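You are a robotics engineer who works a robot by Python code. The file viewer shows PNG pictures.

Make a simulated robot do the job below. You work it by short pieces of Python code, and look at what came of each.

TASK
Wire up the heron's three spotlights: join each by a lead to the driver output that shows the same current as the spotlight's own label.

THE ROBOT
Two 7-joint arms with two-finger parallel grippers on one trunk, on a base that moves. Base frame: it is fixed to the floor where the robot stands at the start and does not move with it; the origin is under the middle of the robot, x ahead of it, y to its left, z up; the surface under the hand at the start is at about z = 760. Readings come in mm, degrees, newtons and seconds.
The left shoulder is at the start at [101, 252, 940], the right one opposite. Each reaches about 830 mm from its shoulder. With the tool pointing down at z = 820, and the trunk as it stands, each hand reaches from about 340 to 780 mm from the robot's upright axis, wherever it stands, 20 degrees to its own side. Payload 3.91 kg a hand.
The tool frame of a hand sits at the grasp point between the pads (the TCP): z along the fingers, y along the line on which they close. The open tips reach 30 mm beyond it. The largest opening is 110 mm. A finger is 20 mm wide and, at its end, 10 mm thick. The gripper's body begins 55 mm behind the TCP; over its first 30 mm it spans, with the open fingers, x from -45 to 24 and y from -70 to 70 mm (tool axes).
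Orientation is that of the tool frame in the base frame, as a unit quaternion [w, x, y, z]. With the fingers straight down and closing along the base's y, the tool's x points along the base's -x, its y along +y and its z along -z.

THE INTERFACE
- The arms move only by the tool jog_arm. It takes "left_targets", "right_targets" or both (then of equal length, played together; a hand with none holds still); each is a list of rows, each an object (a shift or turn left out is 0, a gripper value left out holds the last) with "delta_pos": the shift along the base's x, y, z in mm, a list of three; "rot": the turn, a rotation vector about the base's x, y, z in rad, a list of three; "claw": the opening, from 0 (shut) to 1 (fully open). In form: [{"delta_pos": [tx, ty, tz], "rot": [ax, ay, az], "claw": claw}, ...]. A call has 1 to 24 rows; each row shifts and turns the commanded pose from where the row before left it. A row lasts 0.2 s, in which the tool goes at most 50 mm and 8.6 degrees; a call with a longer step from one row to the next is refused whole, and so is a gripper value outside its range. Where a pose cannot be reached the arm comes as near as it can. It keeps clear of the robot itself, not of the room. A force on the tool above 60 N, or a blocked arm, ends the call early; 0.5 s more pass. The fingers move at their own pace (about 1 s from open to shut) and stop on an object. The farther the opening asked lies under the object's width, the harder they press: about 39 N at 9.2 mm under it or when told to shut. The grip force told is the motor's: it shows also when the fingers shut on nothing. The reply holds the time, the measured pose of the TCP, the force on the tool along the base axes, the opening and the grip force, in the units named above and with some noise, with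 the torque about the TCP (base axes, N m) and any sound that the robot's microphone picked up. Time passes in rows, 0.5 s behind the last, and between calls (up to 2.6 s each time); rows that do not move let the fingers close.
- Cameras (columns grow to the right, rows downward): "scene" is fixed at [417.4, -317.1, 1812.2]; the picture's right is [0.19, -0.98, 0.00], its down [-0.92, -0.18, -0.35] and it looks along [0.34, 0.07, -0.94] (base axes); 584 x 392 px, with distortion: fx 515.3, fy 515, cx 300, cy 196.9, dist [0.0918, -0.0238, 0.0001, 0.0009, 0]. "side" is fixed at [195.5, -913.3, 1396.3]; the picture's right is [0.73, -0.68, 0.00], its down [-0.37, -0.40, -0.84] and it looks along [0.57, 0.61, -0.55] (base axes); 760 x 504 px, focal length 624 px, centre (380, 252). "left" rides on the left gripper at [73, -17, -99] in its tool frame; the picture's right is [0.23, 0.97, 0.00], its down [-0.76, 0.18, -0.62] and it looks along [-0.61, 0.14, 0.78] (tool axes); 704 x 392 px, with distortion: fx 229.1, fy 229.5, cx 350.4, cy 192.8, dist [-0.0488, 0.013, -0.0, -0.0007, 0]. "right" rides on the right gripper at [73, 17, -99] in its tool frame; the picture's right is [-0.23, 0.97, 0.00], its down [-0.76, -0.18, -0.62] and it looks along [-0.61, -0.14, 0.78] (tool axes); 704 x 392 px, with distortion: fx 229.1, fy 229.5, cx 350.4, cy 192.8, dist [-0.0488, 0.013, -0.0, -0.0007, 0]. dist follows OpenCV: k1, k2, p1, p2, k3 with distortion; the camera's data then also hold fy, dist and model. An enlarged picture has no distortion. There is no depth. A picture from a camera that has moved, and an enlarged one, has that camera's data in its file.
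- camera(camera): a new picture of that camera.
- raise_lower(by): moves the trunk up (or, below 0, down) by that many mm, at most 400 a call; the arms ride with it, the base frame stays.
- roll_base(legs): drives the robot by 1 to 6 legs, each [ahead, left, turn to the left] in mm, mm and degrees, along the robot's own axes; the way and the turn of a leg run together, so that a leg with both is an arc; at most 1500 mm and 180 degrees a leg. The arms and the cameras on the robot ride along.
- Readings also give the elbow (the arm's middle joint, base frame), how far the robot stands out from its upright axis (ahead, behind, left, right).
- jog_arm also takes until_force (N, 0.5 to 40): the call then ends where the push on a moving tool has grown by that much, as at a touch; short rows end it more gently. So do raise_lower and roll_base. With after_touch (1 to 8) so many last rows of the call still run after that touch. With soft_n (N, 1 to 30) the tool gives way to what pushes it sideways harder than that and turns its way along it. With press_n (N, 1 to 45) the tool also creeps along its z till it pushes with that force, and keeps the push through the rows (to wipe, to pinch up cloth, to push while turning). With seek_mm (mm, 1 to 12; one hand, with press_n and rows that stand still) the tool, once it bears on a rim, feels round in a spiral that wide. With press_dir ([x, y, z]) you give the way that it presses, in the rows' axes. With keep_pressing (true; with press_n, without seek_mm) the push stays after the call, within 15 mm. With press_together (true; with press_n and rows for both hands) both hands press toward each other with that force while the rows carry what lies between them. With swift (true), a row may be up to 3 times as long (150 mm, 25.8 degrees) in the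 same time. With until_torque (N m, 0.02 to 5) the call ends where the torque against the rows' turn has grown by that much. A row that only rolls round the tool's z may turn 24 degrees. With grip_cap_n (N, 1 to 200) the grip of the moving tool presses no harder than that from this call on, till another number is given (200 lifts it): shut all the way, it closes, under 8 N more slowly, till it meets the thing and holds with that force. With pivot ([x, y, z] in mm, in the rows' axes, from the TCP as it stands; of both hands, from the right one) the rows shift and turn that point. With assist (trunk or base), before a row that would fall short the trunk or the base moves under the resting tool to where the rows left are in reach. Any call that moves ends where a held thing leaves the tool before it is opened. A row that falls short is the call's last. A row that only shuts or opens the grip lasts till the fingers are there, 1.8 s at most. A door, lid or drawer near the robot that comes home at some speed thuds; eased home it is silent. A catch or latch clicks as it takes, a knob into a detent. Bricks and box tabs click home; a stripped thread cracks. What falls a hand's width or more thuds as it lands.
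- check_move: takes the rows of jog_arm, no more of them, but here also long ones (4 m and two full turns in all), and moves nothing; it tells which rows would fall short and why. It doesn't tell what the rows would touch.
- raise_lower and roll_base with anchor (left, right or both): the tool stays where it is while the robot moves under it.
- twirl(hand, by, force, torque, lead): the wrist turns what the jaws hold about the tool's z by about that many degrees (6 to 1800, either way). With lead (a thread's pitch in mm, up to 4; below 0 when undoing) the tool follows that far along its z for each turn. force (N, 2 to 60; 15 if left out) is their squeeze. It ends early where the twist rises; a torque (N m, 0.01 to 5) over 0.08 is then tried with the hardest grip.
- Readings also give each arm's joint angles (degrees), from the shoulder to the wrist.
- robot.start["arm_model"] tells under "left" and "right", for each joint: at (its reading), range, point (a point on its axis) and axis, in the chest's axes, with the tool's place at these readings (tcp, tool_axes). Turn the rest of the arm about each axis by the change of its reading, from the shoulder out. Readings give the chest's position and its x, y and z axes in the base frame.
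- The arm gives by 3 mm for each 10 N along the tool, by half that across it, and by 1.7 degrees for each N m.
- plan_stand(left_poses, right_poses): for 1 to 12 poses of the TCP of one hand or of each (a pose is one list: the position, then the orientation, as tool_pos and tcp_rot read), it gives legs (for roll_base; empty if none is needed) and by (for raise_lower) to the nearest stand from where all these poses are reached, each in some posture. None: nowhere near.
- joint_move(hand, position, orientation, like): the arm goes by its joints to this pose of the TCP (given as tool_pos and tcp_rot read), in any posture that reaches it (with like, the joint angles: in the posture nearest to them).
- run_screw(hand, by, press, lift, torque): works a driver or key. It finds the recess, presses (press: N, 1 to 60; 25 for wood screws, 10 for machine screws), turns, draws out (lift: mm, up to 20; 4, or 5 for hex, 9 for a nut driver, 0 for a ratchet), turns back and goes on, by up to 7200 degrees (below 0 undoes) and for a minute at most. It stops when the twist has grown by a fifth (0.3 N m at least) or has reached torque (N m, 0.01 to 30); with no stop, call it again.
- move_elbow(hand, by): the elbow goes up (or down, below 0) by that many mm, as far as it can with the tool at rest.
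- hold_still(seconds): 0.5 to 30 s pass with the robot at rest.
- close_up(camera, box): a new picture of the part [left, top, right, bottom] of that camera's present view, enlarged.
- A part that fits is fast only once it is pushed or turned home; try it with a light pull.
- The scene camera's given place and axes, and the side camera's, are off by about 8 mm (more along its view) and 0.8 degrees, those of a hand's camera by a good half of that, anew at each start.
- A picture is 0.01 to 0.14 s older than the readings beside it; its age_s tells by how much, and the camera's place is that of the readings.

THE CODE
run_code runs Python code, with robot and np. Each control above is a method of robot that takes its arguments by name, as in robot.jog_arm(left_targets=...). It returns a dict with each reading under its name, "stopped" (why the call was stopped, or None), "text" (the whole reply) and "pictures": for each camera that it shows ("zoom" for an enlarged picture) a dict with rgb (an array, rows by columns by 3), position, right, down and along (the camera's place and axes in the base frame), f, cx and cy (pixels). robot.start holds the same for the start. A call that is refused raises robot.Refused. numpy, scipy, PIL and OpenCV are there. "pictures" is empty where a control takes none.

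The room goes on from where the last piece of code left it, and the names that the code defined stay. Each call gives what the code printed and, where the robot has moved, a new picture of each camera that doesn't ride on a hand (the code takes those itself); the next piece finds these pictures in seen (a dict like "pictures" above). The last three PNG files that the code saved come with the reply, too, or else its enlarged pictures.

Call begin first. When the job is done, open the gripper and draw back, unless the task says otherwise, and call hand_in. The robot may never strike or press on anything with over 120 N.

Request:
begin()

```text
The code runs in /workdir/runs/start0.
time: 0.0
left_tool_pos: [431.8, -25.7, 1104.4]
left_tcp_rot: [-0.001, 0.0, 1.0, 0.0]
left_force: [0.6, 0.3, 0.6]
left_moment: [0.0, 0.0, 0.01]
left_finger_gap: 110.0
left_grip_force: 0.0
left_joint angles: [166.3, 2.5, -74.7, 70.3, 122.9, -115.2, 80.5]
left_elbow: [361.2, 238.7, 1146.9]
right_tool_pos: [429.9, -377.3, 1061.9]
right_tcp_rot: [0.001, 0.0, 1.0, 0.0]
right_force: [0.3, -0.7, -0.2]
right_moment: [0.01, -0.02, -0.01]
right_finger_gap: 109.9
right_grip_force: 0.1
right_joint angles: [30.5, 130.1, 34.5, 96.9, 133.4, -103.2, 27.9]
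right_elbow: [161.0, -493.3, 1161.5]
trunk travel left (down, up): [-200.0, 314.0]
robot x, y, heading: [-0.1, -3.4, -0.1]
stands out: [480.0, 324.0, 315.0, 576.0]
chest position: [85.5, 0.6, 952.4]
chest axes: [[0.7774, 0.0, -0.629], [0.0, 1.0, 0.0], [0.629, 0.0, 0.7774]]
at 0 s; pictures: scene, side
```

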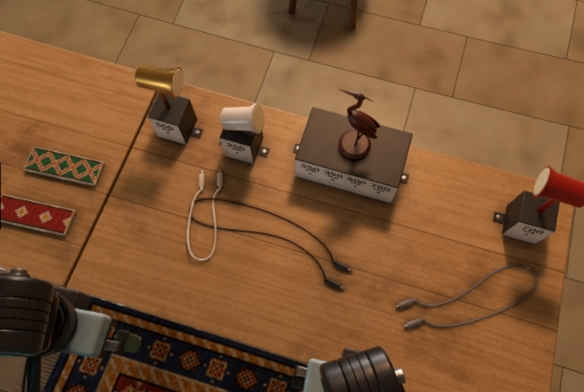

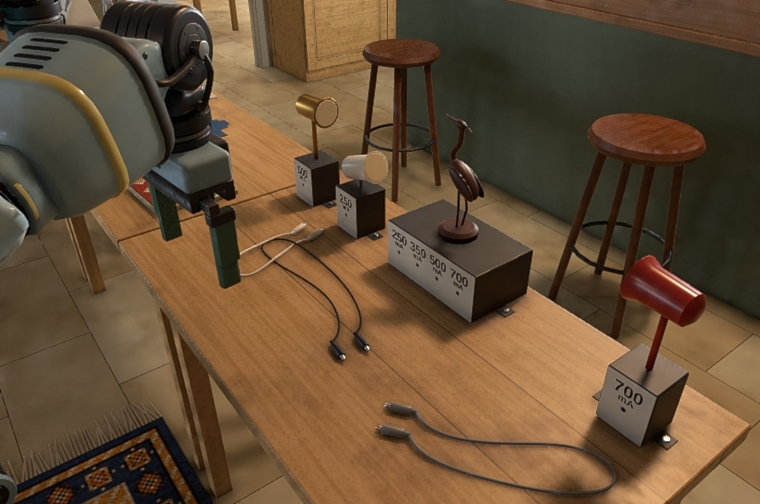

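```python
from PIL import Image
import cv2
def save(p,name):
    Image.fromarray(np.asarray(p['rgb']).astype(np.uint8)).save(name)
r=robot.close_up(camera='side',box=[280,80,420,250]); save(r['pictures']['zoom'],'a.png'); print({k:v for k,v in r['pictures']['zoom'].items() if k!='rgb'}, r['pictures']['zoom']['rgb'].shape)
r=robot.close_up(camera='side',box=[370,190,540,330]); save(r['pictures']['zoom'],'b.png')
r=robot.close_up(camera='side',box=[300,310,450,460]); save(r['pictures']['zoom'],'c.png')
print(robot.start.keys())
print(robot.start['arm_model'])
```

```text
{'position': array([ 195.5, -913.3, 1396.3]), 'right': array([ 0.7332, -0.68  ,  0.    ]), 'down': array([-0.3716, -0.4006, -0.8375]), 'along': array([ 0.5695,  0.614 , -0.5464]), 'f': 1849.2, 'cx': 468.9, 'cy': 509.9, 'age_s': 0.111} (504, 760, 3)
dict_keys(['stopped', 'text', 'time', 'left_tool_pos', 'left_tcp_rot', 'left_force', 'left_moment', 'left_finger_gap', 'left_grip_force', 'left_joint angles', 'left_elbow', 'right_tool_pos', 'right_tcp_rot', 'right_force', 'right_moment', 'right_finger_gap', 'right_grip_force', 'right_joint angles', 'right_elbow', 'trunk travel left (down, up)', 'robot x, y, heading', 'stands out', 'chest position', 'chest axes', 'pictures', 'arm_model'])
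{'left': {'at': [166.32, 2.54, -74.75, 70.33, 122.88, -115.17, 80.55], 'range': [[-66.0, 170.0], [-23.0, 147.0], [-147.0, 147.0], [2.0, 144.0], [-164.0, 164.0], [-115.0, 115.0], [-172.0, 172.0]], 'point': [[20.0, 182.0, 0.0], [20.0, 252.0, 0.0], [43.6, 256.4, 96.9], [91.3, 237.8, 326.2], [85.5, 161.1, 394.3], [53.8, -25.4, 482.9], [88.4, -25.4, 440.2]], 'axis': [[0.0, -1.0, 0.0], [-0.9716, 0.0, 0.2365], [-0.2363, -0.0444, -0.9707], [0.9402, -0.2628, -0.2168], [0.1516, 0.8927, -0.4244], [-0.7666, -0.1649, -0.6206], [-0.6292, 0.0001, 0.7772]], 'slides': [False, False, False, False, False, False, False], 'tcp': [173.4, -25.4, 335.2], 'tool_axes': [[-0.7772, -0.0006, -0.6292], [-0.0004, 1.0, -0.0004], [0.6292, -0.0001, -0.7772]]}, 'right': {'at': [30.5, 130.06, 34.53, 96.9, 133.37, -103.21, 27.86], 'range': [[-66.0, 170.0], [-23.0, 147.0], [-147.0, 147.0], [2.0, 144.0], [-164.0, 164.0], [-115.0, 115.0], [-172.0, 172.0]], 'point': [[20.0, -182.0, 0.0], [20.0, -252.0, 0.0], [-12.6, -328.4, 55.4], [-74.0, -495.8, 208.3], [-30.4, -472.6, 298.4], [79.4, -377.7, 448.7], [114.0, -377.7, 406.0]], 'axis': [[0.0, -1.0, 0.0], [-0.8616, 0.0, -0.5076], [-0.3267, -0.7653, 0.5546], [-0.8084, 0.5302, 0.2555], [0.5253, 0.4542, 0.7196], [0.3622, -0.8845, 0.2939], [0.6295, -0.0004, -0.777]], 'slides': [False, False, False, False, False, False, False], 'tcp': [199.0, -377.8, 301.1], 'tool_axes': [[-0.777, 0.001, -0.6295], [0.001, 1.0, 0.0003], [0.6295, -0.0004, -0.777]]}}
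at 0 s; pictures: a.png, b.png, c.png
```

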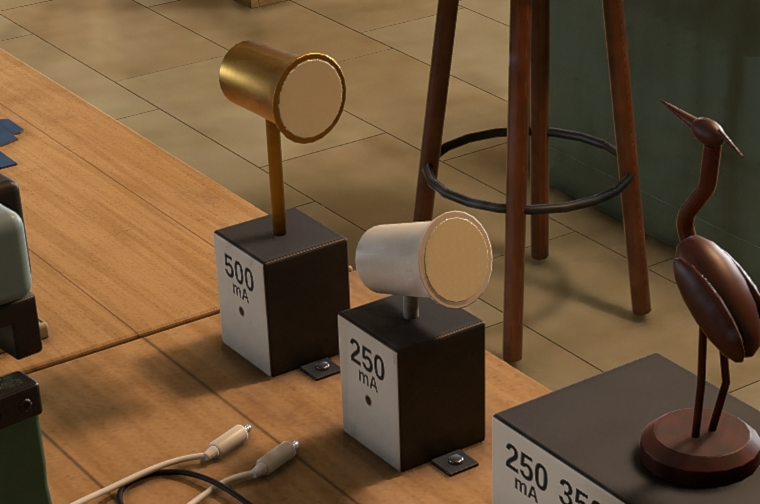

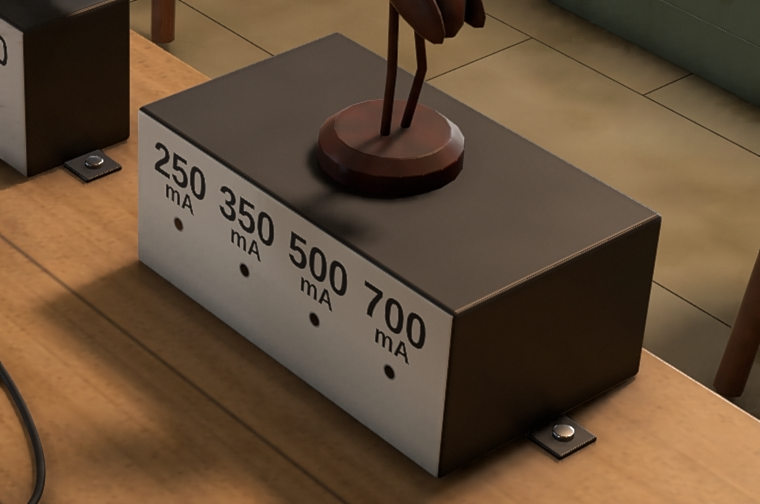

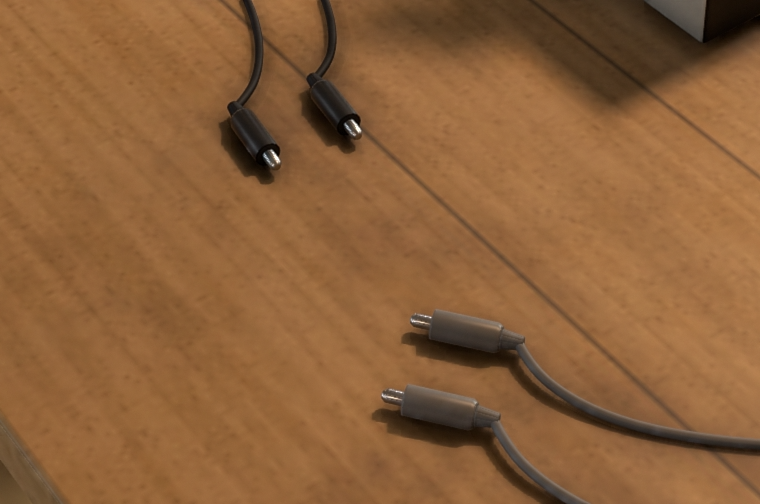

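```python
def zoom(cam,box,name):
    r=robot.close_up(camera=cam,box=box); p=r['pictures']['zoom']; save(p,name); return p
Z={}
Z['s1']=zoom('scene',[130,50,310,200],'a.png')
Z['s2']=zoom('scene',[280,80,440,220],'b.png')
Z['s3']=zoom('scene',[460,150,584,270],'c.png')
for k in Z: print({a:v for a,v in Z[k].items() if a!='rgb'})
print({a:v for a,v in robot.start['pictures']['scene'].items() if a!='rgb'})
```

```text
{'position': array([ 417.4, -317.1, 1812.2]), 'right': array([ 0.1878, -0.9822,  0.    ]), 'down': array([-0.9206, -0.176 , -0.3485]), 'along': array([ 0.3423,  0.0655, -0.9373]), 'f': 1353.5, 'cx': 500.2, 'cy': 383.1, 'age_s': 0.09}
{'position': array([ 417.4, -317.1, 1812.2]), 'right': array([ 0.1878, -0.9822,  0.    ]), 'down': array([-0.9206, -0.176 , -0.3485]), 'along': array([ 0.3423,  0.0655, -0.9373]), 'f': 1445.5, 'cx': 125.0, 'cy': 326.5, 'age_s': 0.09}
{'position': array([ 417.4, -317.1, 1812.2]), 'right': array([ 0.1878, -0.9822,  0.    ]), 'down': array([-0.9206, -0.176 , -0.3485]), 'along': array([ 0.3423,  0.0655, -0.9373]), 'f': 1696.4, 'cx': -378.9, 'cy': 153.0, 'age_s': 0.09}
{'position': array([ 417.4, -317.1, 1812.2]), 'right': array([ 0.1878, -0.9822,  0.    ]), 'down': array([-0.9206, -0.176 , -0.3485]), 'along': array([ 0.3423,  0.0655, -0.9373]), 'f': 515.3, 'cx': 300.0, 'cy': 196.9, 'fy': 515.0, 'dist': array([ 0.0918, -0.0238,  0.0001,  0.0009,  0.    ]), 'model': 'radial', 'age_s': 0.09}
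at 0 s; pictures: a.png, b.png, c.png
```

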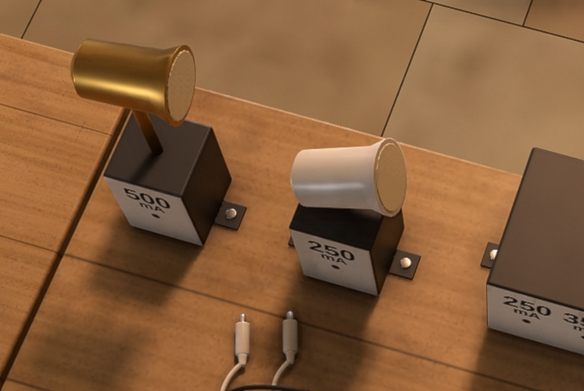

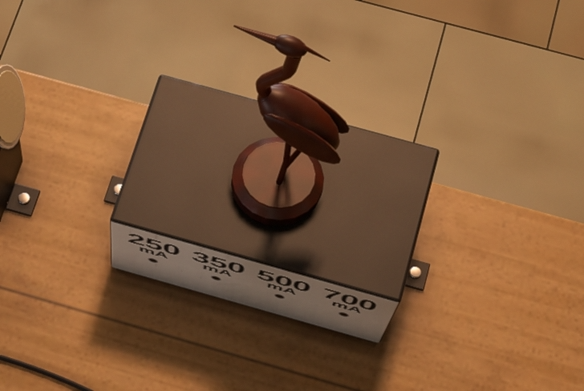

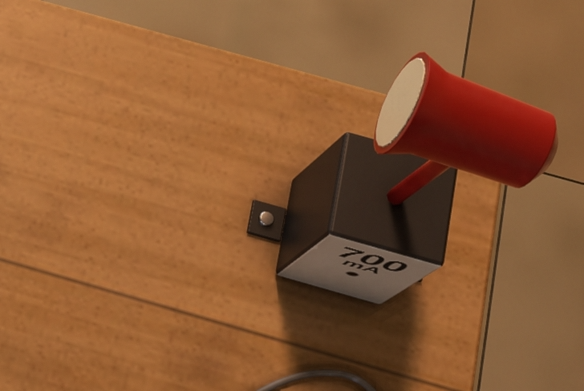

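```python
Z['s4']=zoom('scene',[170,155,370,305],'a.png')
Z['s5']=zoom('scene',[380,240,560,350],'b.png')
Z['d1']=zoom('side',[570,320,720,470],'c.png')
```

```text
at 0 s; pictures: a.png, b.png, c.png
```

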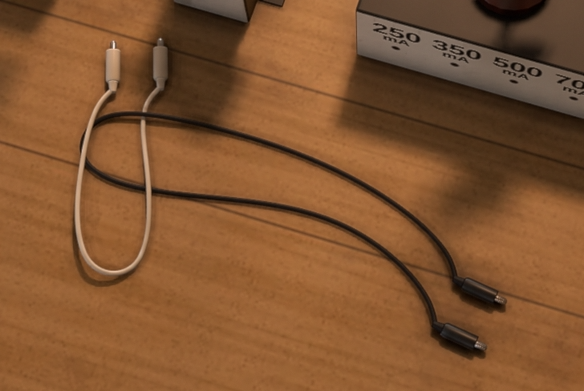

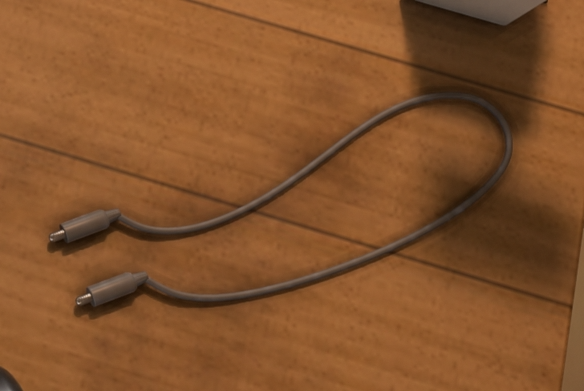

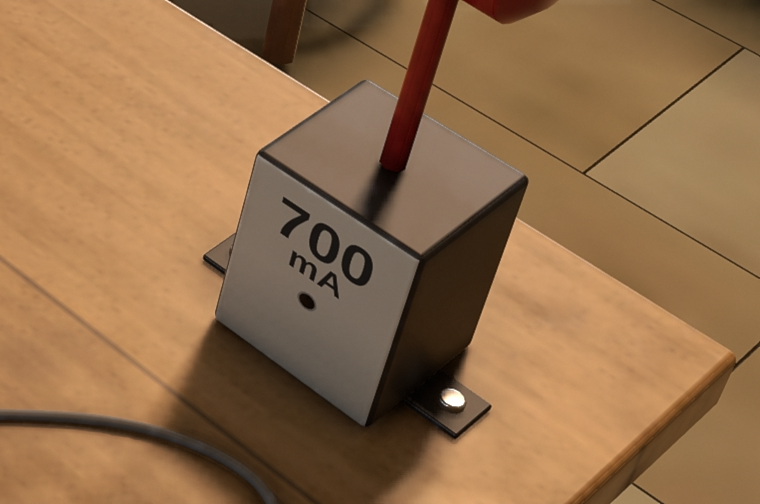

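```python
np.set_printoptions(precision=1,suppress=True,linewidth=150)
from scipy.spatial.transform import Rotation as Rot
def ray(p,u,v):
    if 'dist' in p:
        K=np.array([[p['f'],0,p['cx']],[0,p.get('fy',p['f']),p['cy']],[0,0,1.]])
        x,y=cv2.undistortPoints(np.array([[[u,v]]],float),K,np.array(p['dist'],float))[0,0]
    else:
        x,y=(u-p['cx'])/p['f'],(v-p['cy'])/p['f']
    d=x*np.array(p['right'])+y*np.array(p['down'])+np.array(p['along'])
    return np.array(p['position'],float),d/np.linalg.norm(d)
def onz(p,u,v,z):
    o,d=ray(p,u,v); return o+d*(z-o[2])/d[2]
def tri(rays):
    A=np.zeros((3,3));b=np.zeros(3)
    for o,d in rays:
        M=np.eye(3)-np.outer(d,d);A+=M;b+=M@o
    X=np.linalg.solve(A,b)
    return X,[float(np.linalg.norm(np.cross(X-o,d))) for o,d in rays]
def proj(p,X):
    X=np.asarray(X,float)-p['position']
    c=np.array([X@p['right'],X@p['down'],X@p['along']])
    if 'dist' in p:
        K=np.array([[p['f'],0,p['cx']],[0,p.get('fy',p['f']),p['cy']],[0,0,1.]])
        return cv2.projectPoints(c.reshape(1,3),np.zeros(3),np.zeros(3),K,np.array(p['dist'],float))[0][0,0]
    return np.array([p['cx']+p['f']*c[0]/c[2],p['cy']+p['f']*c[1]/c[2]])
Z['d2']=robot.close_up(camera='side',box=[280,80,420,250])['pictures']['zoom']
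Z['d3']=robot.close_up(camera='side',box=[370,190,540,330])['pictures']['zoom']
Z['d4']=robot.close_up(camera='side',box=[300,310,450,460])['pictures']['zoom']
for n,a,b in [('L500',('s1',155,215),('d2',241,312)),('L250',('s1',335,266),('d2',368,401)),
 ('D250',('s2',152,260),('d3',179,224)),('D350',('s2',216,278),('d3',245,270)),('D500',('s2',280,296),('d3',314,319)),('D700',('s2',344,314),('d3',390,372)),('L700',('s3',352,273),('d1',307,301)),
 ('Dbl',('s2',112,267),('d3',139,260)),('Dbr',('s2',379,342),('d3',439,477)),('Dtl',('s2',111,220),('d3',140,109)),('Dtr',('s2',399,300),('d3',455,314)),
 ('700bl',('s3',277,274),('d1',216,318)),('700br',('s3',379,304),('d1',367,426)),('700tl',('s3',331,233),('d1',258,153)),('700tr',('s3',443,264),('d1',420,260)),
 ('w1',('s4',113,42),('d2',250,427)),('w2',('s4',161,38),('d2',298,443)),('b1',('s4',505,302),('d4',357,136)),('b2',('s4',486,349),('d4',277,166)),('g1',('s5',50,238),('d4',411,320)),('g2',('s5',76,302),('d4',382,395))]:
    print(n,*tri([ray(Z[a[0]],*a[1:]),ray(Z[b[0]],*b[1:])]))
def plen(p,pts,z=762):
    P=np.array([onz(p,u,v,z) for u,v in pts]); return np.linalg.norm(np.diff(P,axis=0),axis=1).sum(),P[0],P[-1]
print('white',plen(Z['s4'],[(112,90),(97,105),(85,150),(77,200),(79,240),(92,265),(112,273),(135,263),(148,230),(148,180),(143,125),(147,102),(160,88)]))
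print('black',plen(Z['s4'],[(458,281),(445,250),(405,210),(340,172),(270,143),(200,124),(130,114),(100,120),(83,142),(92,168),(130,187),(200,197),(280,206),(350,228),(400,264),(425,300),(436,326)]))
print('grey',plen(Z['s5'],[(118,215),(145,230),(180,232),(230,217),(290,182),(350,137),(400,108),(450,96),(490,106),(509,140),(498,175),(450,215),(390,250),(320,276),(250,294),(200,300),(170,293),(146,280)]))
```

```text
L500 [884.2  69.2 790.4] [0.34987145593128893, 0.3498714559315497]
L250 [866.9 -91.3 790.7] [0.2449976035218232, 0.24499760352207378]
D250 [ 849.  -256.6  791.1] [1.5099572156899776, 1.5099572156897796]
D350 [ 843.4 -307.4  791.7] [1.5823345359545884, 1.582334535954587]
D500 [ 837.7 -357.5  792. ] [1.4735650146385937, 1.4735650146388701]
D700 [ 833.  -407.6  791.3] [1.8998162613569025, 1.8998162613568343]
L700 [ 801.2 -713.5  789.3] [3.650887382563509, 3.650887382563824]
Dbl [ 853.5 -224.   751.6] [1.2540384811346397, 1.254038481134724]
Dbr [ 831.1 -441.2  752. ] [2.2567945457055365, 2.2567945457055507]
Dtl [ 853.5 -223.9  841. ] [1.1654758600056903, 1.1654758600057067]
Dtr [ 831.1 -440.9  841.2] [2.1599320273868226, 2.1599320273867155]
700bl [ 805.9 -680.4  749.9] [3.4393972582676926, 3.4393972582674097]
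700br [ 799.1 -747.6  749.5] [4.685934982238922, 4.685934982239222]
700tl [ 804.7 -680.   840.5] [3.1874970564737968, 3.187497056473865]
700tr [ 798.3 -747.5  839.5] [3.570089098926997, 3.570089098927018]
w1 [822.6 -17.5 756.6] [0.6447997305157778, 0.6447997305157518]
w2 [833.5 -56.7 756.9] [0.3205407970848881, 0.32054079708514044]
b1 [ 664.4 -380.   754.5] [1.0134018534269251, 1.0134018534270528]
b2 [ 624.6 -371.   755.3] [1.1603780150795928, 1.1603780150797747]
g1 [ 607.5 -476.1  753.3] [1.0152500871195633, 1.015250087119604]
g2 [ 572.8 -496.4  752.5] [1.085461987589052, 1.0854619875889984]
white (np.float64(350.6498502279472), array([777.5, -29. , 762. ]), array([786.8, -68. , 762. ]))
black (np.float64(716.2362816825637), array([ 671.4, -339.8,  762. ]), array([ 632.7, -328.8,  762. ]))
grey (np.float64(547.2631120824221), array([ 626.6, -513.1,  762. ]), array([ 591.2, -533.9,  762. ]))
at 0 s; pictures: 011_zoom.png, 012_zoom.png, 013_zoom.png
```

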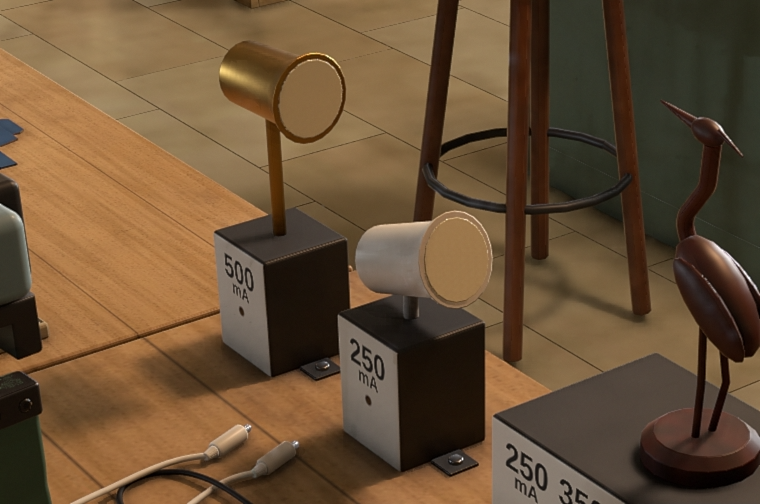

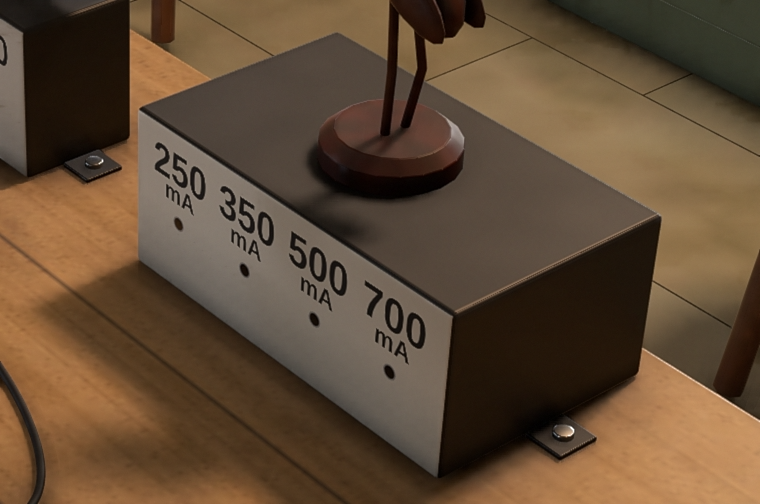

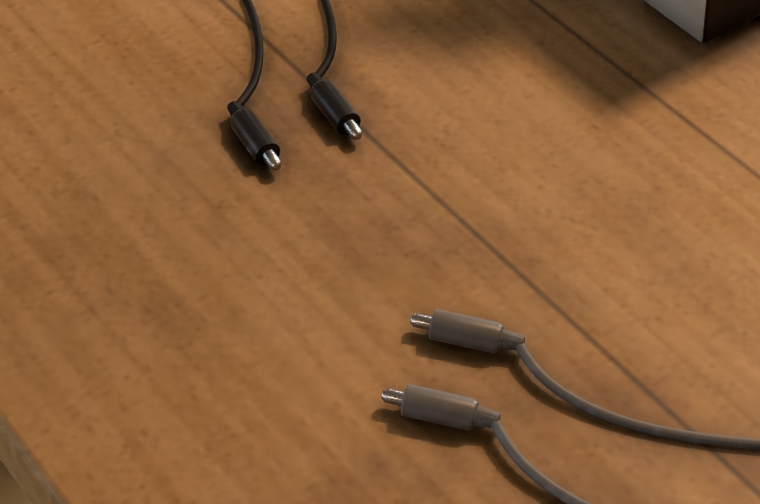

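```python
pl=robot.camera(camera='left')['pictures']['left']; save(pl,'a.png')
pr=robot.camera(camera='right')['pictures']['right']; save(pr,'b.png')
Z['x']=zoom('scene',[180,165,240,235],'c.png')
sd=robot.start['pictures']['side']; sc=robot.start['pictures']['scene']
for uv in [(120,243),(300,500),(748,428),(600,345),(290,185)]: print(uv,onz(sd,*uv,752))
for uv in [(68,285),(300,365),(555,380),(160,78),(584,205)]: print(uv,onz(sc,*uv,752))
for uv in [(215,497),(98,293)]: print('leg',onz(sd,*uv,0))
print({a:v for a,v in pr.items() if a!='rgb'})
```

```text
(120, 243) [520.1 175.9 752. ]
(300, 500) [ 435.6 -516.3  752. ]
(748, 428) [ 934.1 -831.2  752. ]
(600, 345) [ 937.2 -611.5  752. ]
(290, 185) [906.4 152.7 752. ]
(68, 285) [528.8 183.6 752. ]
(300, 365) [ 462.4 -308.3  752. ]
(555, 380) [ 532.4 -785.   752. ]
(160, 78) [1038.1  140.1  752. ]
(584, 205) [ 900.  -839.9  752. ]
leg [561.7 102.    0. ]
leg [ 691.3 1164.8    0. ]
{'position': array([ 356.3, -361.7, 1160.8]), 'right': array([ 0.2,  1. , -0. ]), 'down': array([ 0.8, -0.2,  0.6]), 'along': array([ 0.6, -0.1, -0.8]), 'f': 229.1, 'cx': 350.4, 'cy': 192.8, 'fy': 229.5, 'dist': array([-0.,  0., -0., -0.,  0.]), 'model': 'radial', 'age_s': 0.093}
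at 0 s; pictures: a.png, b.png, c.png
```

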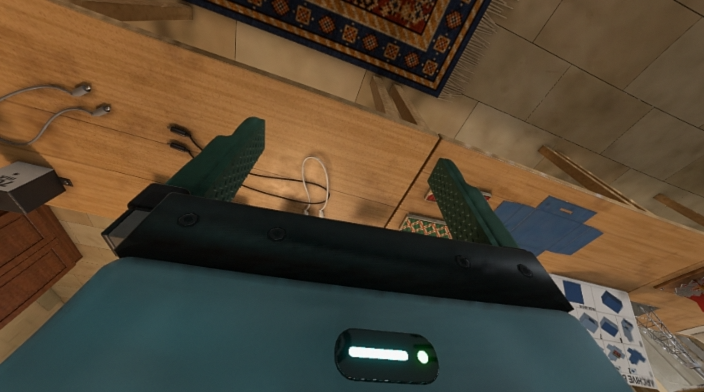

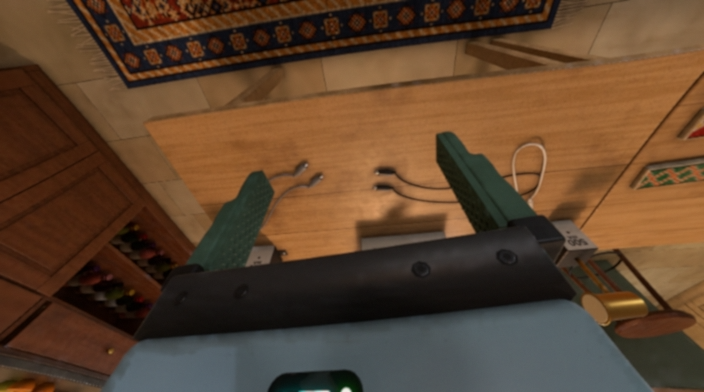

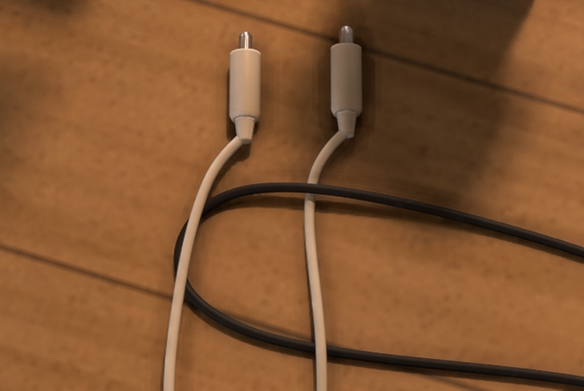

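```python
Z['f']=zoom('side',[140,180,270,300],'a.png')
Z['f2']=zoom('left',[160,100,300,220],'b.png')
Z['f3']=zoom('scene',[205,90,285,170],'c.png')
for n,a,b in [('whiteface',('s1',391,177),('d2',459,259)),('brassface',('s1',181,84),('d2',310,95)),
  ('L250 tl',('s1',288,229),('d2',339,313)),('L250 tr',('s1',371,252),('d2',399,350)),('L250 br',('s1',378,296),('d2',402,472)),('L500 tl',('s1',104,175),('d2',215,232)),('L500 tr',('s1',181,196),('d2',266,263)),('L500 br',('s1',202,245),('d2',272,376)),('whiteback',('s1',294,178),('d2',366,259))]:
    print(n,*tri([ray(Z[a[0]],*a[1:]),ray(Z[b[0]],*b[1:])]))
```

```text
whiteface [ 901.7 -140.6  898.7] [1.6137443633232447, 1.6137443633230133]
brassface [914.6  16.1 959.3] [0.025515012022012853, 0.02551501202205779]
L250 tl [870.3 -58.7 841.7] [1.3552394729286834, 1.3552394729290396]
L250 tr [ 861.3 -129.   845.1] [1.3578090567398136, 1.3578090567400727]
L250 br [ 864.2 -125.9  752.2] [1.26559609940909, 1.265596099409297]
L500 tl [888.8 100.8 840.7] [0.09453928544046748, 0.09453928544066399]
L500 tr [882.1  33.5 841.9] [0.5770933723402963, 0.5770933723404448]
L500 br [882.   35.1 752.4] [0.5478139287843036, 0.5478139287841985]
whiteback [897.1 -59.8 873.2] [1.4095866256944265, 1.4095866256943013]
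at 0 s; pictures: a.png, b.png, c.png
```

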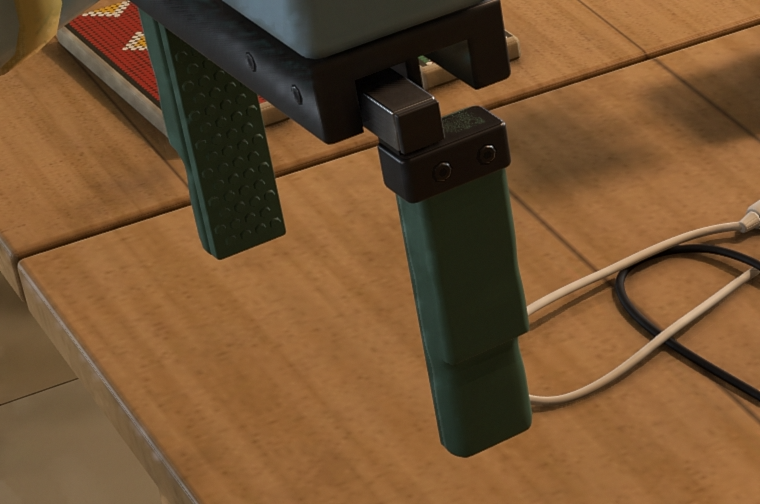

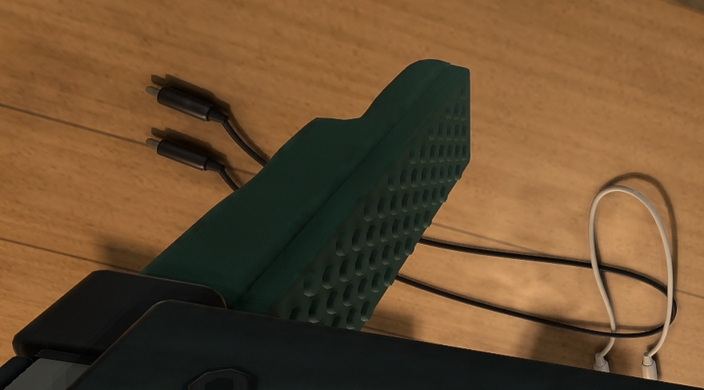

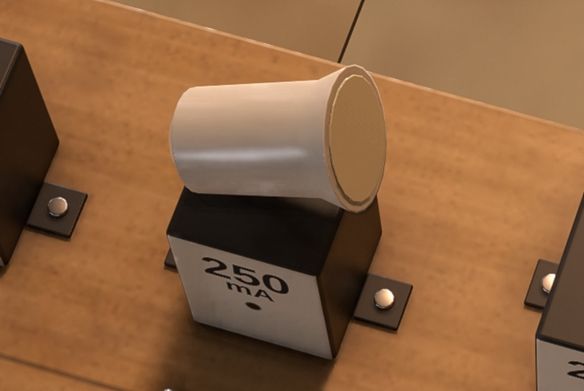

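```python
np.set_printoptions(precision=2,suppress=True,linewidth=150)
def ori(psi,th):
    psi=np.radians(psi);th=np.radians(th)
    f=np.array([np.cos(psi),np.sin(psi),0]);l=np.array([-np.sin(psi),np.cos(psi),0]);ez=np.array([0,0,1.])
    return Rot.from_matrix(np.column_stack([-ez*np.sin(th)-f*np.cos(th),l,f*np.sin(th)-ez*np.cos(th)]))
def q_of(R):
    x,y,z,w=R.as_quat(); return [float(w),float(x),float(y),float(z)]
def R_of(q): return Rot.from_quat([q[1],q[2],q[3],q[0]])
def pose(p,psi,th=25): return [float(a) for a in p]+q_of(ori(psi,th))
Lp=[pose([790,-25,785],14),pose([800,-64,785],14),pose([840,-88,820],-6),pose([860,71,820],-6),pose([825,-254,820],-6),pose([815,-355,820],-6),pose([669,-345,785],-100),pose([630,-335,785],-100)]
Rp=[pose([622,-505,785],117),pose([586,-525,785],117),pose([810,-405,820],-6),pose([778,-711,820],-6)]
print(robot.plan_stand(left_poses=Lp)['text'])
print(robot.plan_stand(right_poses=Rp)['text'])
print(robot.plan_stand(left_poses=Lp,right_poses=Rp)['text'])
```

```text
legs: [[300.0, -300.0, 0.0]]
by: 200.0
legs: [[225.0, -225.0, 0.0]]
by: 200.0
legs: [[300.0, -300.0, 0.0]]
by: 200.0
at 0 s; pictures: scene, side
```

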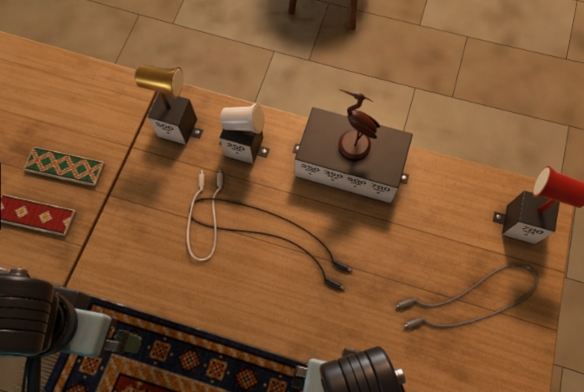

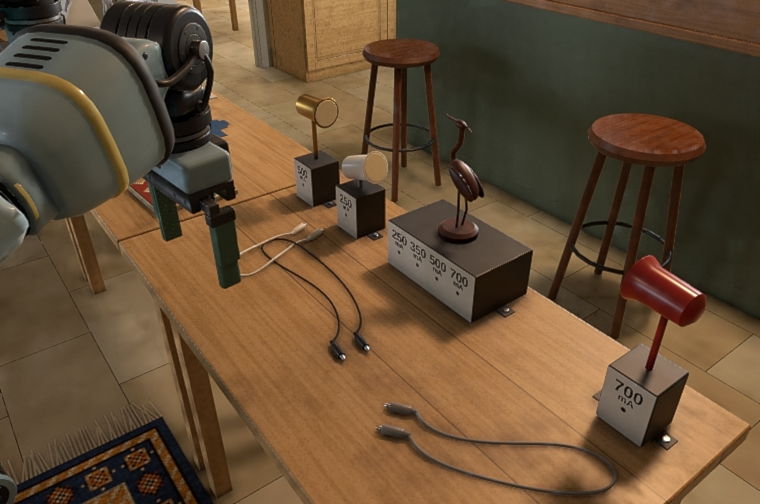

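```python
AM=robot.start['arm_model']
def fk(h,q,full=False):
    m=AM[h]; R=np.eye(3); t=np.zeros(3); pts=[]
    for i in range(7):
        a=np.array(m['axis'][i]);a/=np.linalg.norm(a);p=np.array(m['point'][i])
        pts.append(R@p+t)
        Ri=Rot.from_rotvec(a*np.radians(q[i]-m['at'][i])).as_matrix()
        t=R@(p-Ri@p)+t; R=R@Ri
    T=np.array(m['tool_axes']).T
    if full: return R@np.array(m['tcp'])+t,R@T,pts
    return R@np.array(m['tcp'])+t,R@T
S=robot.start
C=np.array(S['chest axes']).T; c=np.array(S['chest position'])
for h in ['left','right']:
    p,R=fk(h,S[h+'_joint angles']); print(C@p+c, C@R)
S=robot.raise_lower(by=200); print(S['text'])
```

```text
[ 430.92  -25.01 1103.96] [[-1.  0. -0.]
 [ 0.  1. -0.]
 [ 0. -0. -1.]]
[ 429.6  -377.08 1061.27] [[-1.  0.  0.]
 [ 0.  1. -0.]
 [-0. -0. -1.]]
time: 3.0
left_tool_pos: [432.3, -26.3, 1302.6]
left_tcp_rot: [-0.001, 0.0, 1.0, 0.0]
left_force: [-1.2, 0.6, 0.3]
left_moment: [-0.02, 0.0, 0.0]
left_finger_gap: 110.0
left_grip_force: 0.0
left_joint angles: [155.8, 0.1, -80.4, 60.4, 122.2, -115.2, 71.1]
left_elbow: [319.9, 226.3, 1352.3]
right_tool_pos: [429.3, -378.1, 1261.2]
right_tcp_rot: [0.001, 0.0, 1.0, 0.001]
right_force: [-0.8, -0.7, 0.7]
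right_moment: [-0.02, -0.01, -0.01]
right_finger_gap: 109.9
right_grip_force: 0.1
right_joint angles: [12.8, 135.2, 34.1, 88.9, 134.3, -101.3, 23.1]
right_elbow: [149.0, -473.9, 1369.0]
trunk travel left (down, up): [-400.0, 114.0]
robot x, y, heading: [-0.0, -3.4, -0.1]
stands out: [479.0, 291.0, 309.0, 554.0]
chest position: [46.6, -1.0, 1145.5]
chest axes: [[0.8921, 0.0001, -0.4518], [0.0, 1.0, 0.0001], [0.4518, 0.0, 0.8921]]
at 3 s; pictures: scene, side
```

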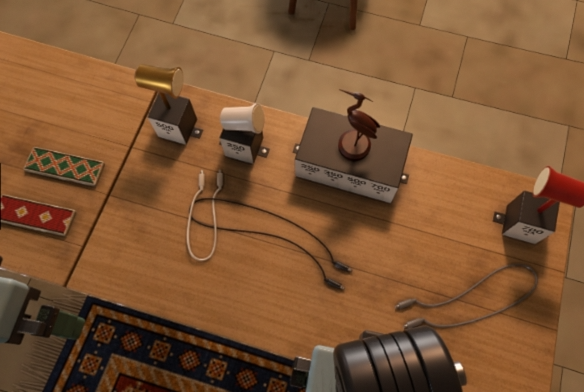

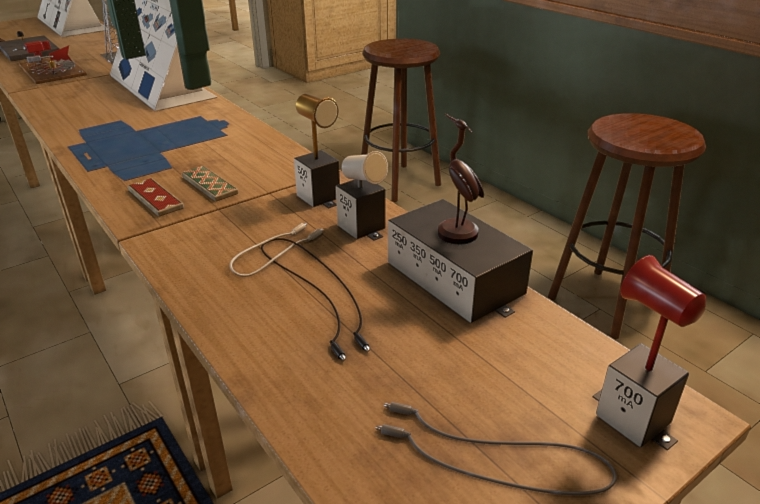

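```python
from scipy.optimize import least_squares
import time
def chest(up,bx,by,hd):
    pitch=np.radians(38.98+(26.86-38.98)*up/200); c=np.array([85.5+(46.6-85.5)*up/200,0,952.4+193*up/200])
    Rz=Rot.from_euler('z',hd,degrees=True).as_matrix()
    return Rz@c+np.array([bx,by,0]),Rz@Rot.from_euler('y',pitch).as_matrix()
PRE={}
for h in AM:
    A=np.array(AM[h]['axis']);A/=np.linalg.norm(A,axis=1)[:,None]
    K=np.array([[[0,-a[2],a[1]],[a[2],0,-a[0]],[-a[1],a[0],0]] for a in A])
    PRE[h]=(A,K,K@K,np.array(AM[h]['point']),np.array(AM[h]['at']),np.array(AM[h]['tcp']),np.array(AM[h]['tool_axes']).T,np.array(AM[h]['range']))
def fkj(h,q):
    A,K,K2,P,at,tcp,T,rg=PRE[h]; R=np.eye(3);t=np.zeros(3);ps=[];ax=[]
    d=np.radians(q-at)
    for i in range(7):
        ps.append(R@P[i]+t);ax.append(R@A[i])
        Ri=np.eye(3)+np.sin(d[i])*K[i]+(1-np.cos(d[i]))*K2[i]
        t=R@(P[i]-Ri@P[i])+t;R=R@Ri
    p=R@tcp+t;ps=np.array(ps);ax=np.array(ax)
    return p,R@T,np.vstack([np.cross(ax,p-ps).T,300*ax.T]),ps
def ik(h,p,R,c,C,q0,n=60):
    rg=PRE[h][7];mid=rg.mean(1);hw=(rg[:,1]-rg[:,0])/2
    pc=C.T@(np.array(p)-c);Rc=C.T@R;q=np.array(q0,float)
    for k in range(n):
        pp,RR,J,ps=fkj(h,q)
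        e=np.r_[pc-pp,300*Rot.from_matrix(Rc@RR.T).as_rotvec()]
        ne=np.linalg.norm(e)
        if ne>100:e*=100/ne
        Ji=J.T@np.linalg.inv(J@J.T+(100 if ne>5 else 4)*np.eye(6))
        g=-((q-mid)/hw)**5*0.3 if k<n-6 else np.zeros(7)
        q=np.clip(q+np.degrees(Ji@e+(np.eye(7)-Ji@J)@g),rg[:,0],rg[:,1])
    return q,ne,np.minimum(q-rg[:,0],rg[:,1]-q).min(),C@ps[3]+c
seeds={'left':[[30,40,-20,70,0,30,0],[70,60,-60,80,100,-60,50],[60,30,-40,80,-60,60,-50]],'right':[[30,40,20,70,0,30,0],[70,60,60,80,100,-60,50],[60,30,40,80,-60,60,-50]]}
def best(h,P,c,C):
    rs=[ik(h,P[:3],R_of(P[3:]).as_matrix(),c,C,s) for s in seeds[h]]
    return max(rs,key=lambda r:r[2]-10*max(0,r[1]-1))
t0=time.time()
for st in [(200,150,-300,-6),(100,150,-300,-6),(0,150,-300,-6),(200,220,-300,-6),(100,220,-300,-6)]:
    c,C=chest(*st); print(st)
    for h,PP in [('left',Lp),('right',Rp)]:
        for P in PP:
            q,e,m,el=best(h,P,c,C); print('  ',h,P[:3],q.round(),round(e,1),round(m),el.round())
print(time.time()-t0)
```

```text
(200, 150, -300, -6)
   left [790.0, -25.0, 785.0] [ 84.  47. -72.  87.  46. -70.  64.] 0.0 45 [ 475.  146. 1010.]
   left [800.0, -64.0, 785.0] [ 86.  42. -74.  84.  45. -71.  66.] 0.0 44 [ 494.  119. 1007.]
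   left [840.0, -88.0, 820.0] [ 90.  38. -71.  77.  54. -67.  39.] 0.0 48 [ 511.  101. 1020.]
   left [860.0, 71.0, 820.0] [ 87.  48. -63.  64.  65. -61.  14.] 0.0 54 [ 481.  148. 1027.]
   left [825.0, -254.0, 820.0] [ 108.   19. -102.   70. -116.   60. -118.] 0.0 42 [ 567.  -10. 1081.]
   left [815.0, -355.0, 820.0] [ 96.   3. -80.  57.  47. -72.  57.] 0.0 26 [ 552. -100. 1024.]
   left [669.0, -345.0, 785.0] [ 88.  21. -79.  82.  78. -67. -38.] 0.0 44 [534.   3. 987.]
   left [630.0, -335.0, 785.0] [ 86.  25. -80.  93.  75. -66. -31.] 0.0 48 [525.  28. 982.]
   right [622.0, -505.0, 785.0] [ 91.  38. -83.  88. -85.  74. 101.] 0.0 41 [ 421. -765. 1018.]
   right [586.0, -525.0, 785.0] [ 88.  45. -81.  96. -87.  74. 103.] 0.0 41 [ 392. -793. 1016.]
   right [810.0, -405.0, 820.0] [ 91.   5. -69.  60.  39. -76.  52.] 0.0 28 [ 491. -591. 1000.]
   right [778.0, -711.0, 820.0] [ 78.  37. -46.  73.  46. -73.  23.] 0.0 42 [ 396. -764.  977.]
(100, 150, -300, -6)
   left [790.0, -25.0, 785.0] [ 114.   55.  -91.   99. -120.   72. -110.] 0.0 43 [ 498.  173. 1003.]
   left [800.0, -64.0, 785.0] [ 116.   49.  -94.   97. -120.   73. -106.] 0.0 42 [ 522.  146. 1006.]
   left [840.0, -88.0, 820.0] [107.  44. -75.  88.  62. -75.  43.] 0.0 40 [531. 126. 977.]
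   left [860.0, 71.0, 820.0] [102.  55. -65.  76.  69. -71.  19.] 0.0 44 [488. 177. 975.]
   left [825.0, -254.0, 820.0] [ 122.   24.  -97.   82. -112.   70. -117.] 0.0 45 [ 585.   15. 1031.]
   left [815.0, -355.0, 820.0] [114.   8. -84.  70.  58. -80.  63.] 0.0 31 [589. -75. 990.]
   left [669.0, -345.0, 785.0] [104.  24. -78.  94.  84. -72. -28.] 0.0 43 [569.  20. 941.]
   left [630.0, -335.0, 785.0] [103.  28. -79. 104.  82. -72. -21.] 0.0 40 [561.  41. 936.]
   right [622.0, -505.0, 785.0] [109.  43. -85.  99. -77.  78. 110.] 0.0 37 [ 438. -792.  978.]
   right [586.0, -525.0, 785.0] [107.  50. -83. 108. -78.  78. 111.] 0.0 36 [ 408. -818.  976.]
   right [810.0, -405.0, 820.0] [112.  11. -81.  73.  56. -81.  62.] 0.0 34 [ 528. -629.  982.]
   right [778.0, -711.0, 820.0] [101.  48. -64.  84.  61. -77.  33.] 0.0 38 [ 411. -811.  959.]
(0, 150, -300, -6)
   left [790.0, -25.0, 785.0] [ 128.   58.  -85.  105. -113.   84. -112.] 0.0 31 [505. 184. 937.]
   left [800.0, -64.0, 785.0] [ 130.   52.  -88.  103. -113.   84. -108.] 0.0 31 [530. 158. 944.]
   left [840.0, -88.0, 820.0] [ 132.   48.  -85.   92. -106.   79. -134.] 0.0 36 [545. 139. 954.]
   left [860.0, 71.0, 820.0] [119.  58. -66.  81.  74. -81.  20.] 0.0 34 [501. 187. 918.]
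   left [825.0, -254.0, 820.0] [ 135.   26.  -90.   87. -106.   81. -118.] 0.0 34 [598.  25. 974.]
   left [815.0, -355.0, 820.0] [ 137.   10.  -92.   75. -105.   81. -113.] 0.0 33 [608. -65. 983.]
   left [669.0, -345.0, 785.0] [120.  26. -75. 101.  92. -79. -21.] 0.0 36 [597.  24. 897.]
   left [630.0, -335.0, 785.0] [119.  29. -76. 110.  91. -78. -14.] 0.0 34 [592.  42. 896.]
   right [622.0, -505.0, 785.0] [127.  46. -84. 106. -68.  83. 116.] 0.0 32 [ 452. -805.  932.]
   right [586.0, -525.0, 785.0] [125.  53. -82. 114. -68.  84. 118.] 0.0 30 [ 422. -830.  928.]
   right [810.0, -405.0, 820.0] [131.  13. -83.  78.  68. -86.  64.] 0.0 29 [ 548. -643.  953.]
   right [778.0, -711.0, 820.0] [122.  52. -70.  89.  71. -83.  35.] 0.0 32 [ 425. -828.  921.]
(200, 220, -300, -6)
   left [790.0, -25.0, 785.0] [ 79.  55. -73. 104.  42. -73.  73.] 0.0 40 [ 511.  182. 1014.]
   left [800.0, -64.0, 785.0] [ 83.  50. -76. 102.  42. -75.  76.] 0.0 40 [ 535.  156. 1009.]
   left [840.0, -88.0, 820.0] [ 87.  47. -73.  96.  51. -70.  50.] 0.0 45 [ 551.  146. 1022.]
   left [860.0, 71.0, 820.0] [ 81.  60. -64.  86.  62. -61.  26.] 0.0 54 [ 500.  200. 1036.]
   left [825.0, -254.0, 820.0] [ 108.   25. -103.   90. -124.   66. -104.] 0.0 40 [ 630.   26. 1082.]
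   left [815.0, -355.0, 820.0] [ 96.  10. -85.  78.  46. -78.  71.] 0.0 33 [ 624.  -60. 1020.]
   left [669.0, -345.0, 785.0] [ 85.  25. -81.  99.  71. -66. -25.] 0.0 45 [591.  28. 975.]
   left [630.0, -335.0, 785.0] [ 82.  28. -80. 107.  66. -68. -19.] 0.0 37 [578.  45. 963.]
   right [622.0, -505.0, 785.0] [ 85.  46. -79. 105. -91.  73. 110.] 0.0 39 [ 450. -798. 1007.]
   right [586.0, -525.0, 785.0] [ 75.  51. -70. 112.  85. -77. -70.] 0.0 32 [ 409. -817.  990.]
   right [810.0, -405.0, 820.0] [ 88.  14. -74.  83.  39. -83.  64.] 0.0 32 [ 544. -642.  986.]
   right [778.0, -711.0, 820.0] [ 70.  48. -46.  93.  48. -74.  32.] 0.0 41 [ 409. -809.  977.]
(100, 220, -300, -6)
   left [790.0, -25.0, 785.0] [ 90.  60. -65. 116.  51. -85.  72.] 0.0 28 [522. 199. 947.]
   left [800.0, -64.0, 785.0] [104.  56. -81. 113.  53. -83.  79.] 0.0 31 [557. 177. 974.]
   left [840.0, -88.0, 820.0] [ 117.   53.  -90.  106. -115.   72. -123.] 0.0 38 [ 575.  166. 1015.]
   left [860.0, 71.0, 820.0] [ 97.  67. -64.  96.  69. -71.  28.] 0.0 44 [506. 220. 981.]
   left [825.0, -254.0, 820.0] [ 123.   29.  -98.  100. -116.   75. -104.] 0.0 40 [ 647.   44. 1033.]
   left [815.0, -355.0, 820.0] [ 124.   12. -100.   89. -113.   75.  -99.] 0.0 35 [ 663.  -51. 1042.]
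   left [669.0, -345.0, 785.0] [102.  27. -80. 110.  79. -72. -15.] 0.0 34 [632.  38. 935.]
   left [630.0, -335.0, 785.0] [102.  30. -82. 118.  76. -72.  -8.] 0.0 26 [626.  51. 932.]
   right [622.0, -505.0, 785.0] [100.  51. -76. 116.  97. -80. -61.] 0.0 28 [ 468. -819.  952.]
   right [586.0, -525.0, 785.0] [ 96.  57. -73. 123.  96. -80. -61.] 0.0 21 [ 434. -841.  951.]
   right [810.0, -405.0, 820.0] [115.  19. -88.  93.  59. -83.  76.] 0.0 32 [ 588. -671.  996.]
   right [778.0, -711.0, 820.0] [ 97.  59. -63. 102.  62. -77.  41.] 0.0 38 [ 427. -848.  964.]
5.146063566207886
at 3 s; pictures: none, as the robot has not moved
```

```python
def cur_chest(S): return np.array(S['chest position']),np.array(S['chest axes']).T
c,C=cur_chest(S)
for h,P in [('right',pose([330,-420,900],-10,25)),('right',pose([300,-450,880],-20,15)),('right',pose([400,-400,950],0,25)),('left',pose([480,150,950],0,25))]:
    for s in ([[40,40,-30,100,40,-70,30],[10,30,0,110,20,-70,0]] if h=='right' else [[85,45,-72,90,50,-70,50]]):
        q,e,m,el=ik(h,P[:3],R_of(P[3:]).as_matrix(),c,C,s); print(h,P[:3],q.round(),round(e,1),round(m),el.round())
```

```text
right [330.0, -420.0, 900.0] [-21.  65.  41. 144.  55. -81.  46.] 10.3 0 [ -13. -562. 1037.]
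right [330.0, -420.0, 900.0] [-21.  65.  41. 144.  55. -81.  46.] 10.3 0 [ -13. -562. 1037.]
right [300.0, -450.0, 880.0] [-27.  64.  46. 141.  61. -86.  50.] 0.0 3 [ -27. -561. 1043.]
right [300.0, -450.0, 880.0] [-26.  64.  46. 141.  61. -86.  50.] 0.0 3 [ -27. -560. 1043.]
right [400.0, -400.0, 950.0] [ -3.  83.  30. 136.  69. -76.  44.] 0.0 8 [  74. -585. 1100.]
right [400.0, -400.0, 950.0] [ -2.  82.  29. 136.  68. -77.  44.] 0.0 8 [  74. -585. 1098.]
left [480.0, 150.0, 950.0] [116.  42. -91. 125.  63. -86.  84.] 0.0 19 [ 332.  451. 1130.]
at 3 s; pictures: none, as the robot has not moved
```

```python
def brief(S,h=None):
    for k in ([h] if h else ['left','right']):
        R=R_of(S[k+'_tcp_rot']).as_matrix()
        psi=np.degrees(np.arctan2(-R[0,1],R[1,1])); th=np.degrees(np.arcsin(-R[2,0])); roll=np.degrees(np.arcsin(R[2,1]))
        print(k,'p',np.array(S[k+'_tool_pos']),'psi %.1f th %.1f roll %.1f'%(psi,th,roll),'F',np.array(S[k+'_force']),'gap',S[k+'_finger_gap'],'grip',S[k+'_grip_force'],'q',np.array(S[k+'_joint angles']).round(),'stopped',S['stopped'])
P=pose([400,-440,960],0,25)
q,e,m,el=ik('right',P[:3],R_of(P[3:]).as_matrix(),c,C,[20,60,0,120,50,-75,40],n=15); print(q,e,el)
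try:
    S=robot.joint_move(hand='right',position=P[:3],orientation=P[3:],like=[float(a) for a in q]); brief(S)
except robot.Refused as ex: print('refused',ex)
P=pose([520,150,990],0,25)
q,e,m,el=ik('left',P[:3],R_of(P[3:]).as_matrix(),c,C,[95,45,-80,110,55,-75,60],n=15); print(q,e,el)
try:
    S=robot.joint_move(hand='left',position=P[:3],orientation=P[3:],like=[float(a) for a in q]); brief(S)
except robot.Refused as ex: print('refused',ex)
print(S['text'])
```

```text
[ -1.46  74.88  35.55 131.92  70.69 -82.43  32.46] 3.3794676966572e-13 [  52.75 -578.82 1063.17]
left p [ 431.9  -26.5 1303. ] psi -0.0 th -0.1 roll 0.0 F [ 0.4 -0.8 -0.3] gap 110.0 grip 0.1 q [ 155.    0.  -80.   61.  122. -115.   71.] stopped None
right p [ 399.5 -440.1  959.8] psi 0.1 th 25.0 roll -0.0 F [ 0.3  0.4 -0.6] gap 109.9 grip 0.0 q [ -0.  74.  34. 132.  70. -83.  32.] stopped None
[114.14  39.54 -82.14 116.27  66.56 -90.24  75.2 ] 2.18741109153938e-13 [ 339.95  439.98 1127.5 ]
left p [518.5 149.8 989.5] psi -0.1 th 25.2 roll 0.0 F [ 0.5  0.1 -0.2] gap 110.0 grip 0.1 q [112.  39. -80. 116.  66. -92.  74.] stopped None
right p [ 399.5 -440.2  960. ] psi 0.1 th 25.0 roll -0.0 F [-0.2  0.1 -1. ] gap 109.9 grip 0.1 q [ -1.  75.  36. 132.  71. -82.  32.] stopped None
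time: 8.4
left_tool_pos: [518.5, 149.8, 989.5]
left_tcp_rot: [0.218, 0.001, 0.976, 0.0]
left_force: [0.5, 0.1, -0.2]
left_moment: [0.02, -0.01, 0.04]
left_finger_gap: 110.0
left_grip_force: 0.1
left_joint angles: [112.0, 39.1, -79.6, 116.2, 65.5, -91.9, 74.4]
left_elbow: [340.0, 437.0, 1116.3]
right_tool_pos: [399.5, -440.2, 960.0]
right_tcp_rot: [0.216, -0.001, 0.976, 0.0]
right_force: [-0.2, 0.1, -1.0]
right_moment: [-0.02, -0.01, 0.03]
right_finger_gap: 109.9
right_grip_force: 0.1
right_joint angles: [-1.4, 74.9, 35.7, 131.7, 70.9, -82.5, 32.2]
right_elbow: [52.5, -578.3, 1064.1]
trunk travel left (down, up): [-400.0, 114.0]
robot x, y, heading: [-0.1, -3.4, -0.1]
stands out: [542.0, 291.0, 507.0, 652.0]
chest position: [45.7, 0.3, 1144.5]
chest axes: [[0.8921, 0.0, -0.4518], [0.0, 1.0, 0.0], [0.4518, 0.0, 0.8921]]
at 8 s; pictures: scene, side
```

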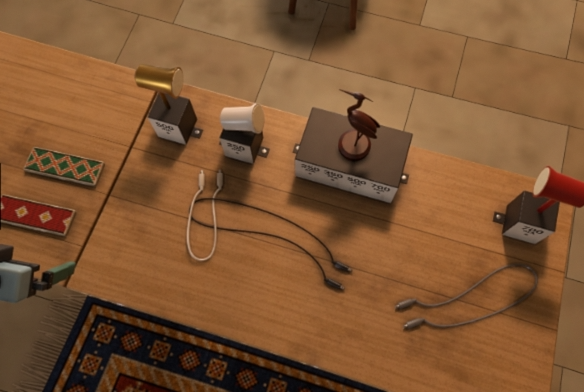

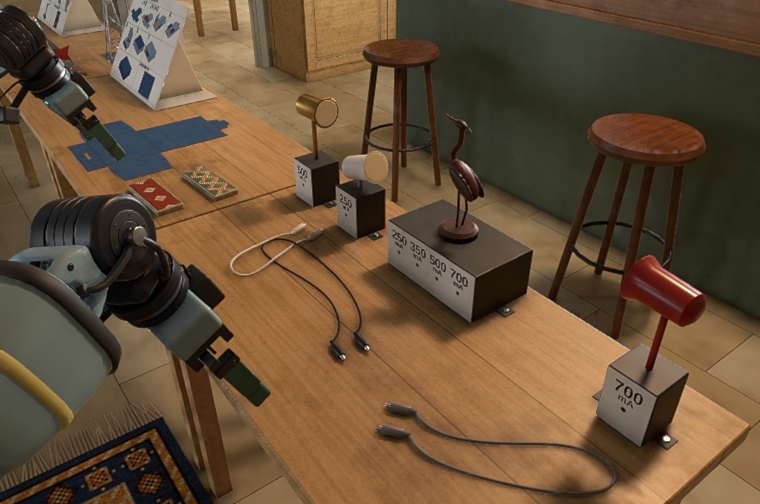

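```python
S=robot.roll_base(legs=[[30,-270,-6]]); print(S['stopped'],S['robot x, y, heading'])
S=robot.roll_base(legs=[[115,0,0]],until_force=10); print(S['text'])
def cam(h,name=None):
    p=robot.camera(camera=h)['pictures'][h]
    if name: save(p,name)
    return p
pl=cam('left','a.png'); pr=cam('right','b.png')
```

```text
None [18.2, -273.2, -6.0]
time: 14.5
left_tool_pos: [665.4, -189.5, 989.8]
left_tcp_rot: [0.216, 0.053, 0.975, -0.012]
left_force: [0.5, -0.4, -0.2]
left_moment: [0.02, -0.04, 0.0]
left_finger_gap: 110.0
left_grip_force: 0.0
left_joint angles: [112.0, 39.1, -79.5, 116.0, 65.6, -91.9, 74.2]
left_elbow: [517.0, 117.6, 1115.6]
right_tool_pos: [482.0, -763.7, 961.0]
right_tcp_rot: [0.214, 0.05, 0.975, -0.011]
right_force: [-0.5, 0.1, 0.1]
right_moment: [0.02, 0.06, -0.01]
right_finger_gap: 109.9
right_grip_force: 0.0
right_joint angles: [-1.4, 74.9, 35.7, 131.7, 70.9, -82.5, 32.2]
right_elbow: [125.1, -867.2, 1063.0]
trunk travel left (down, up): [-399.0, 115.0]
robot x, y, heading: [130.1, -283.2, -6.2]
stands out: [543.0, 291.0, 507.0, 652.0]
chest position: [178.9, -289.7, 1143.8]
chest axes: [[0.8869, -0.0936, -0.4524], [0.105, 0.9945, 0.0], [0.4499, -0.0475, 0.8918]]
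at 14 s; pictures: scene, side, a.png, b.png
```

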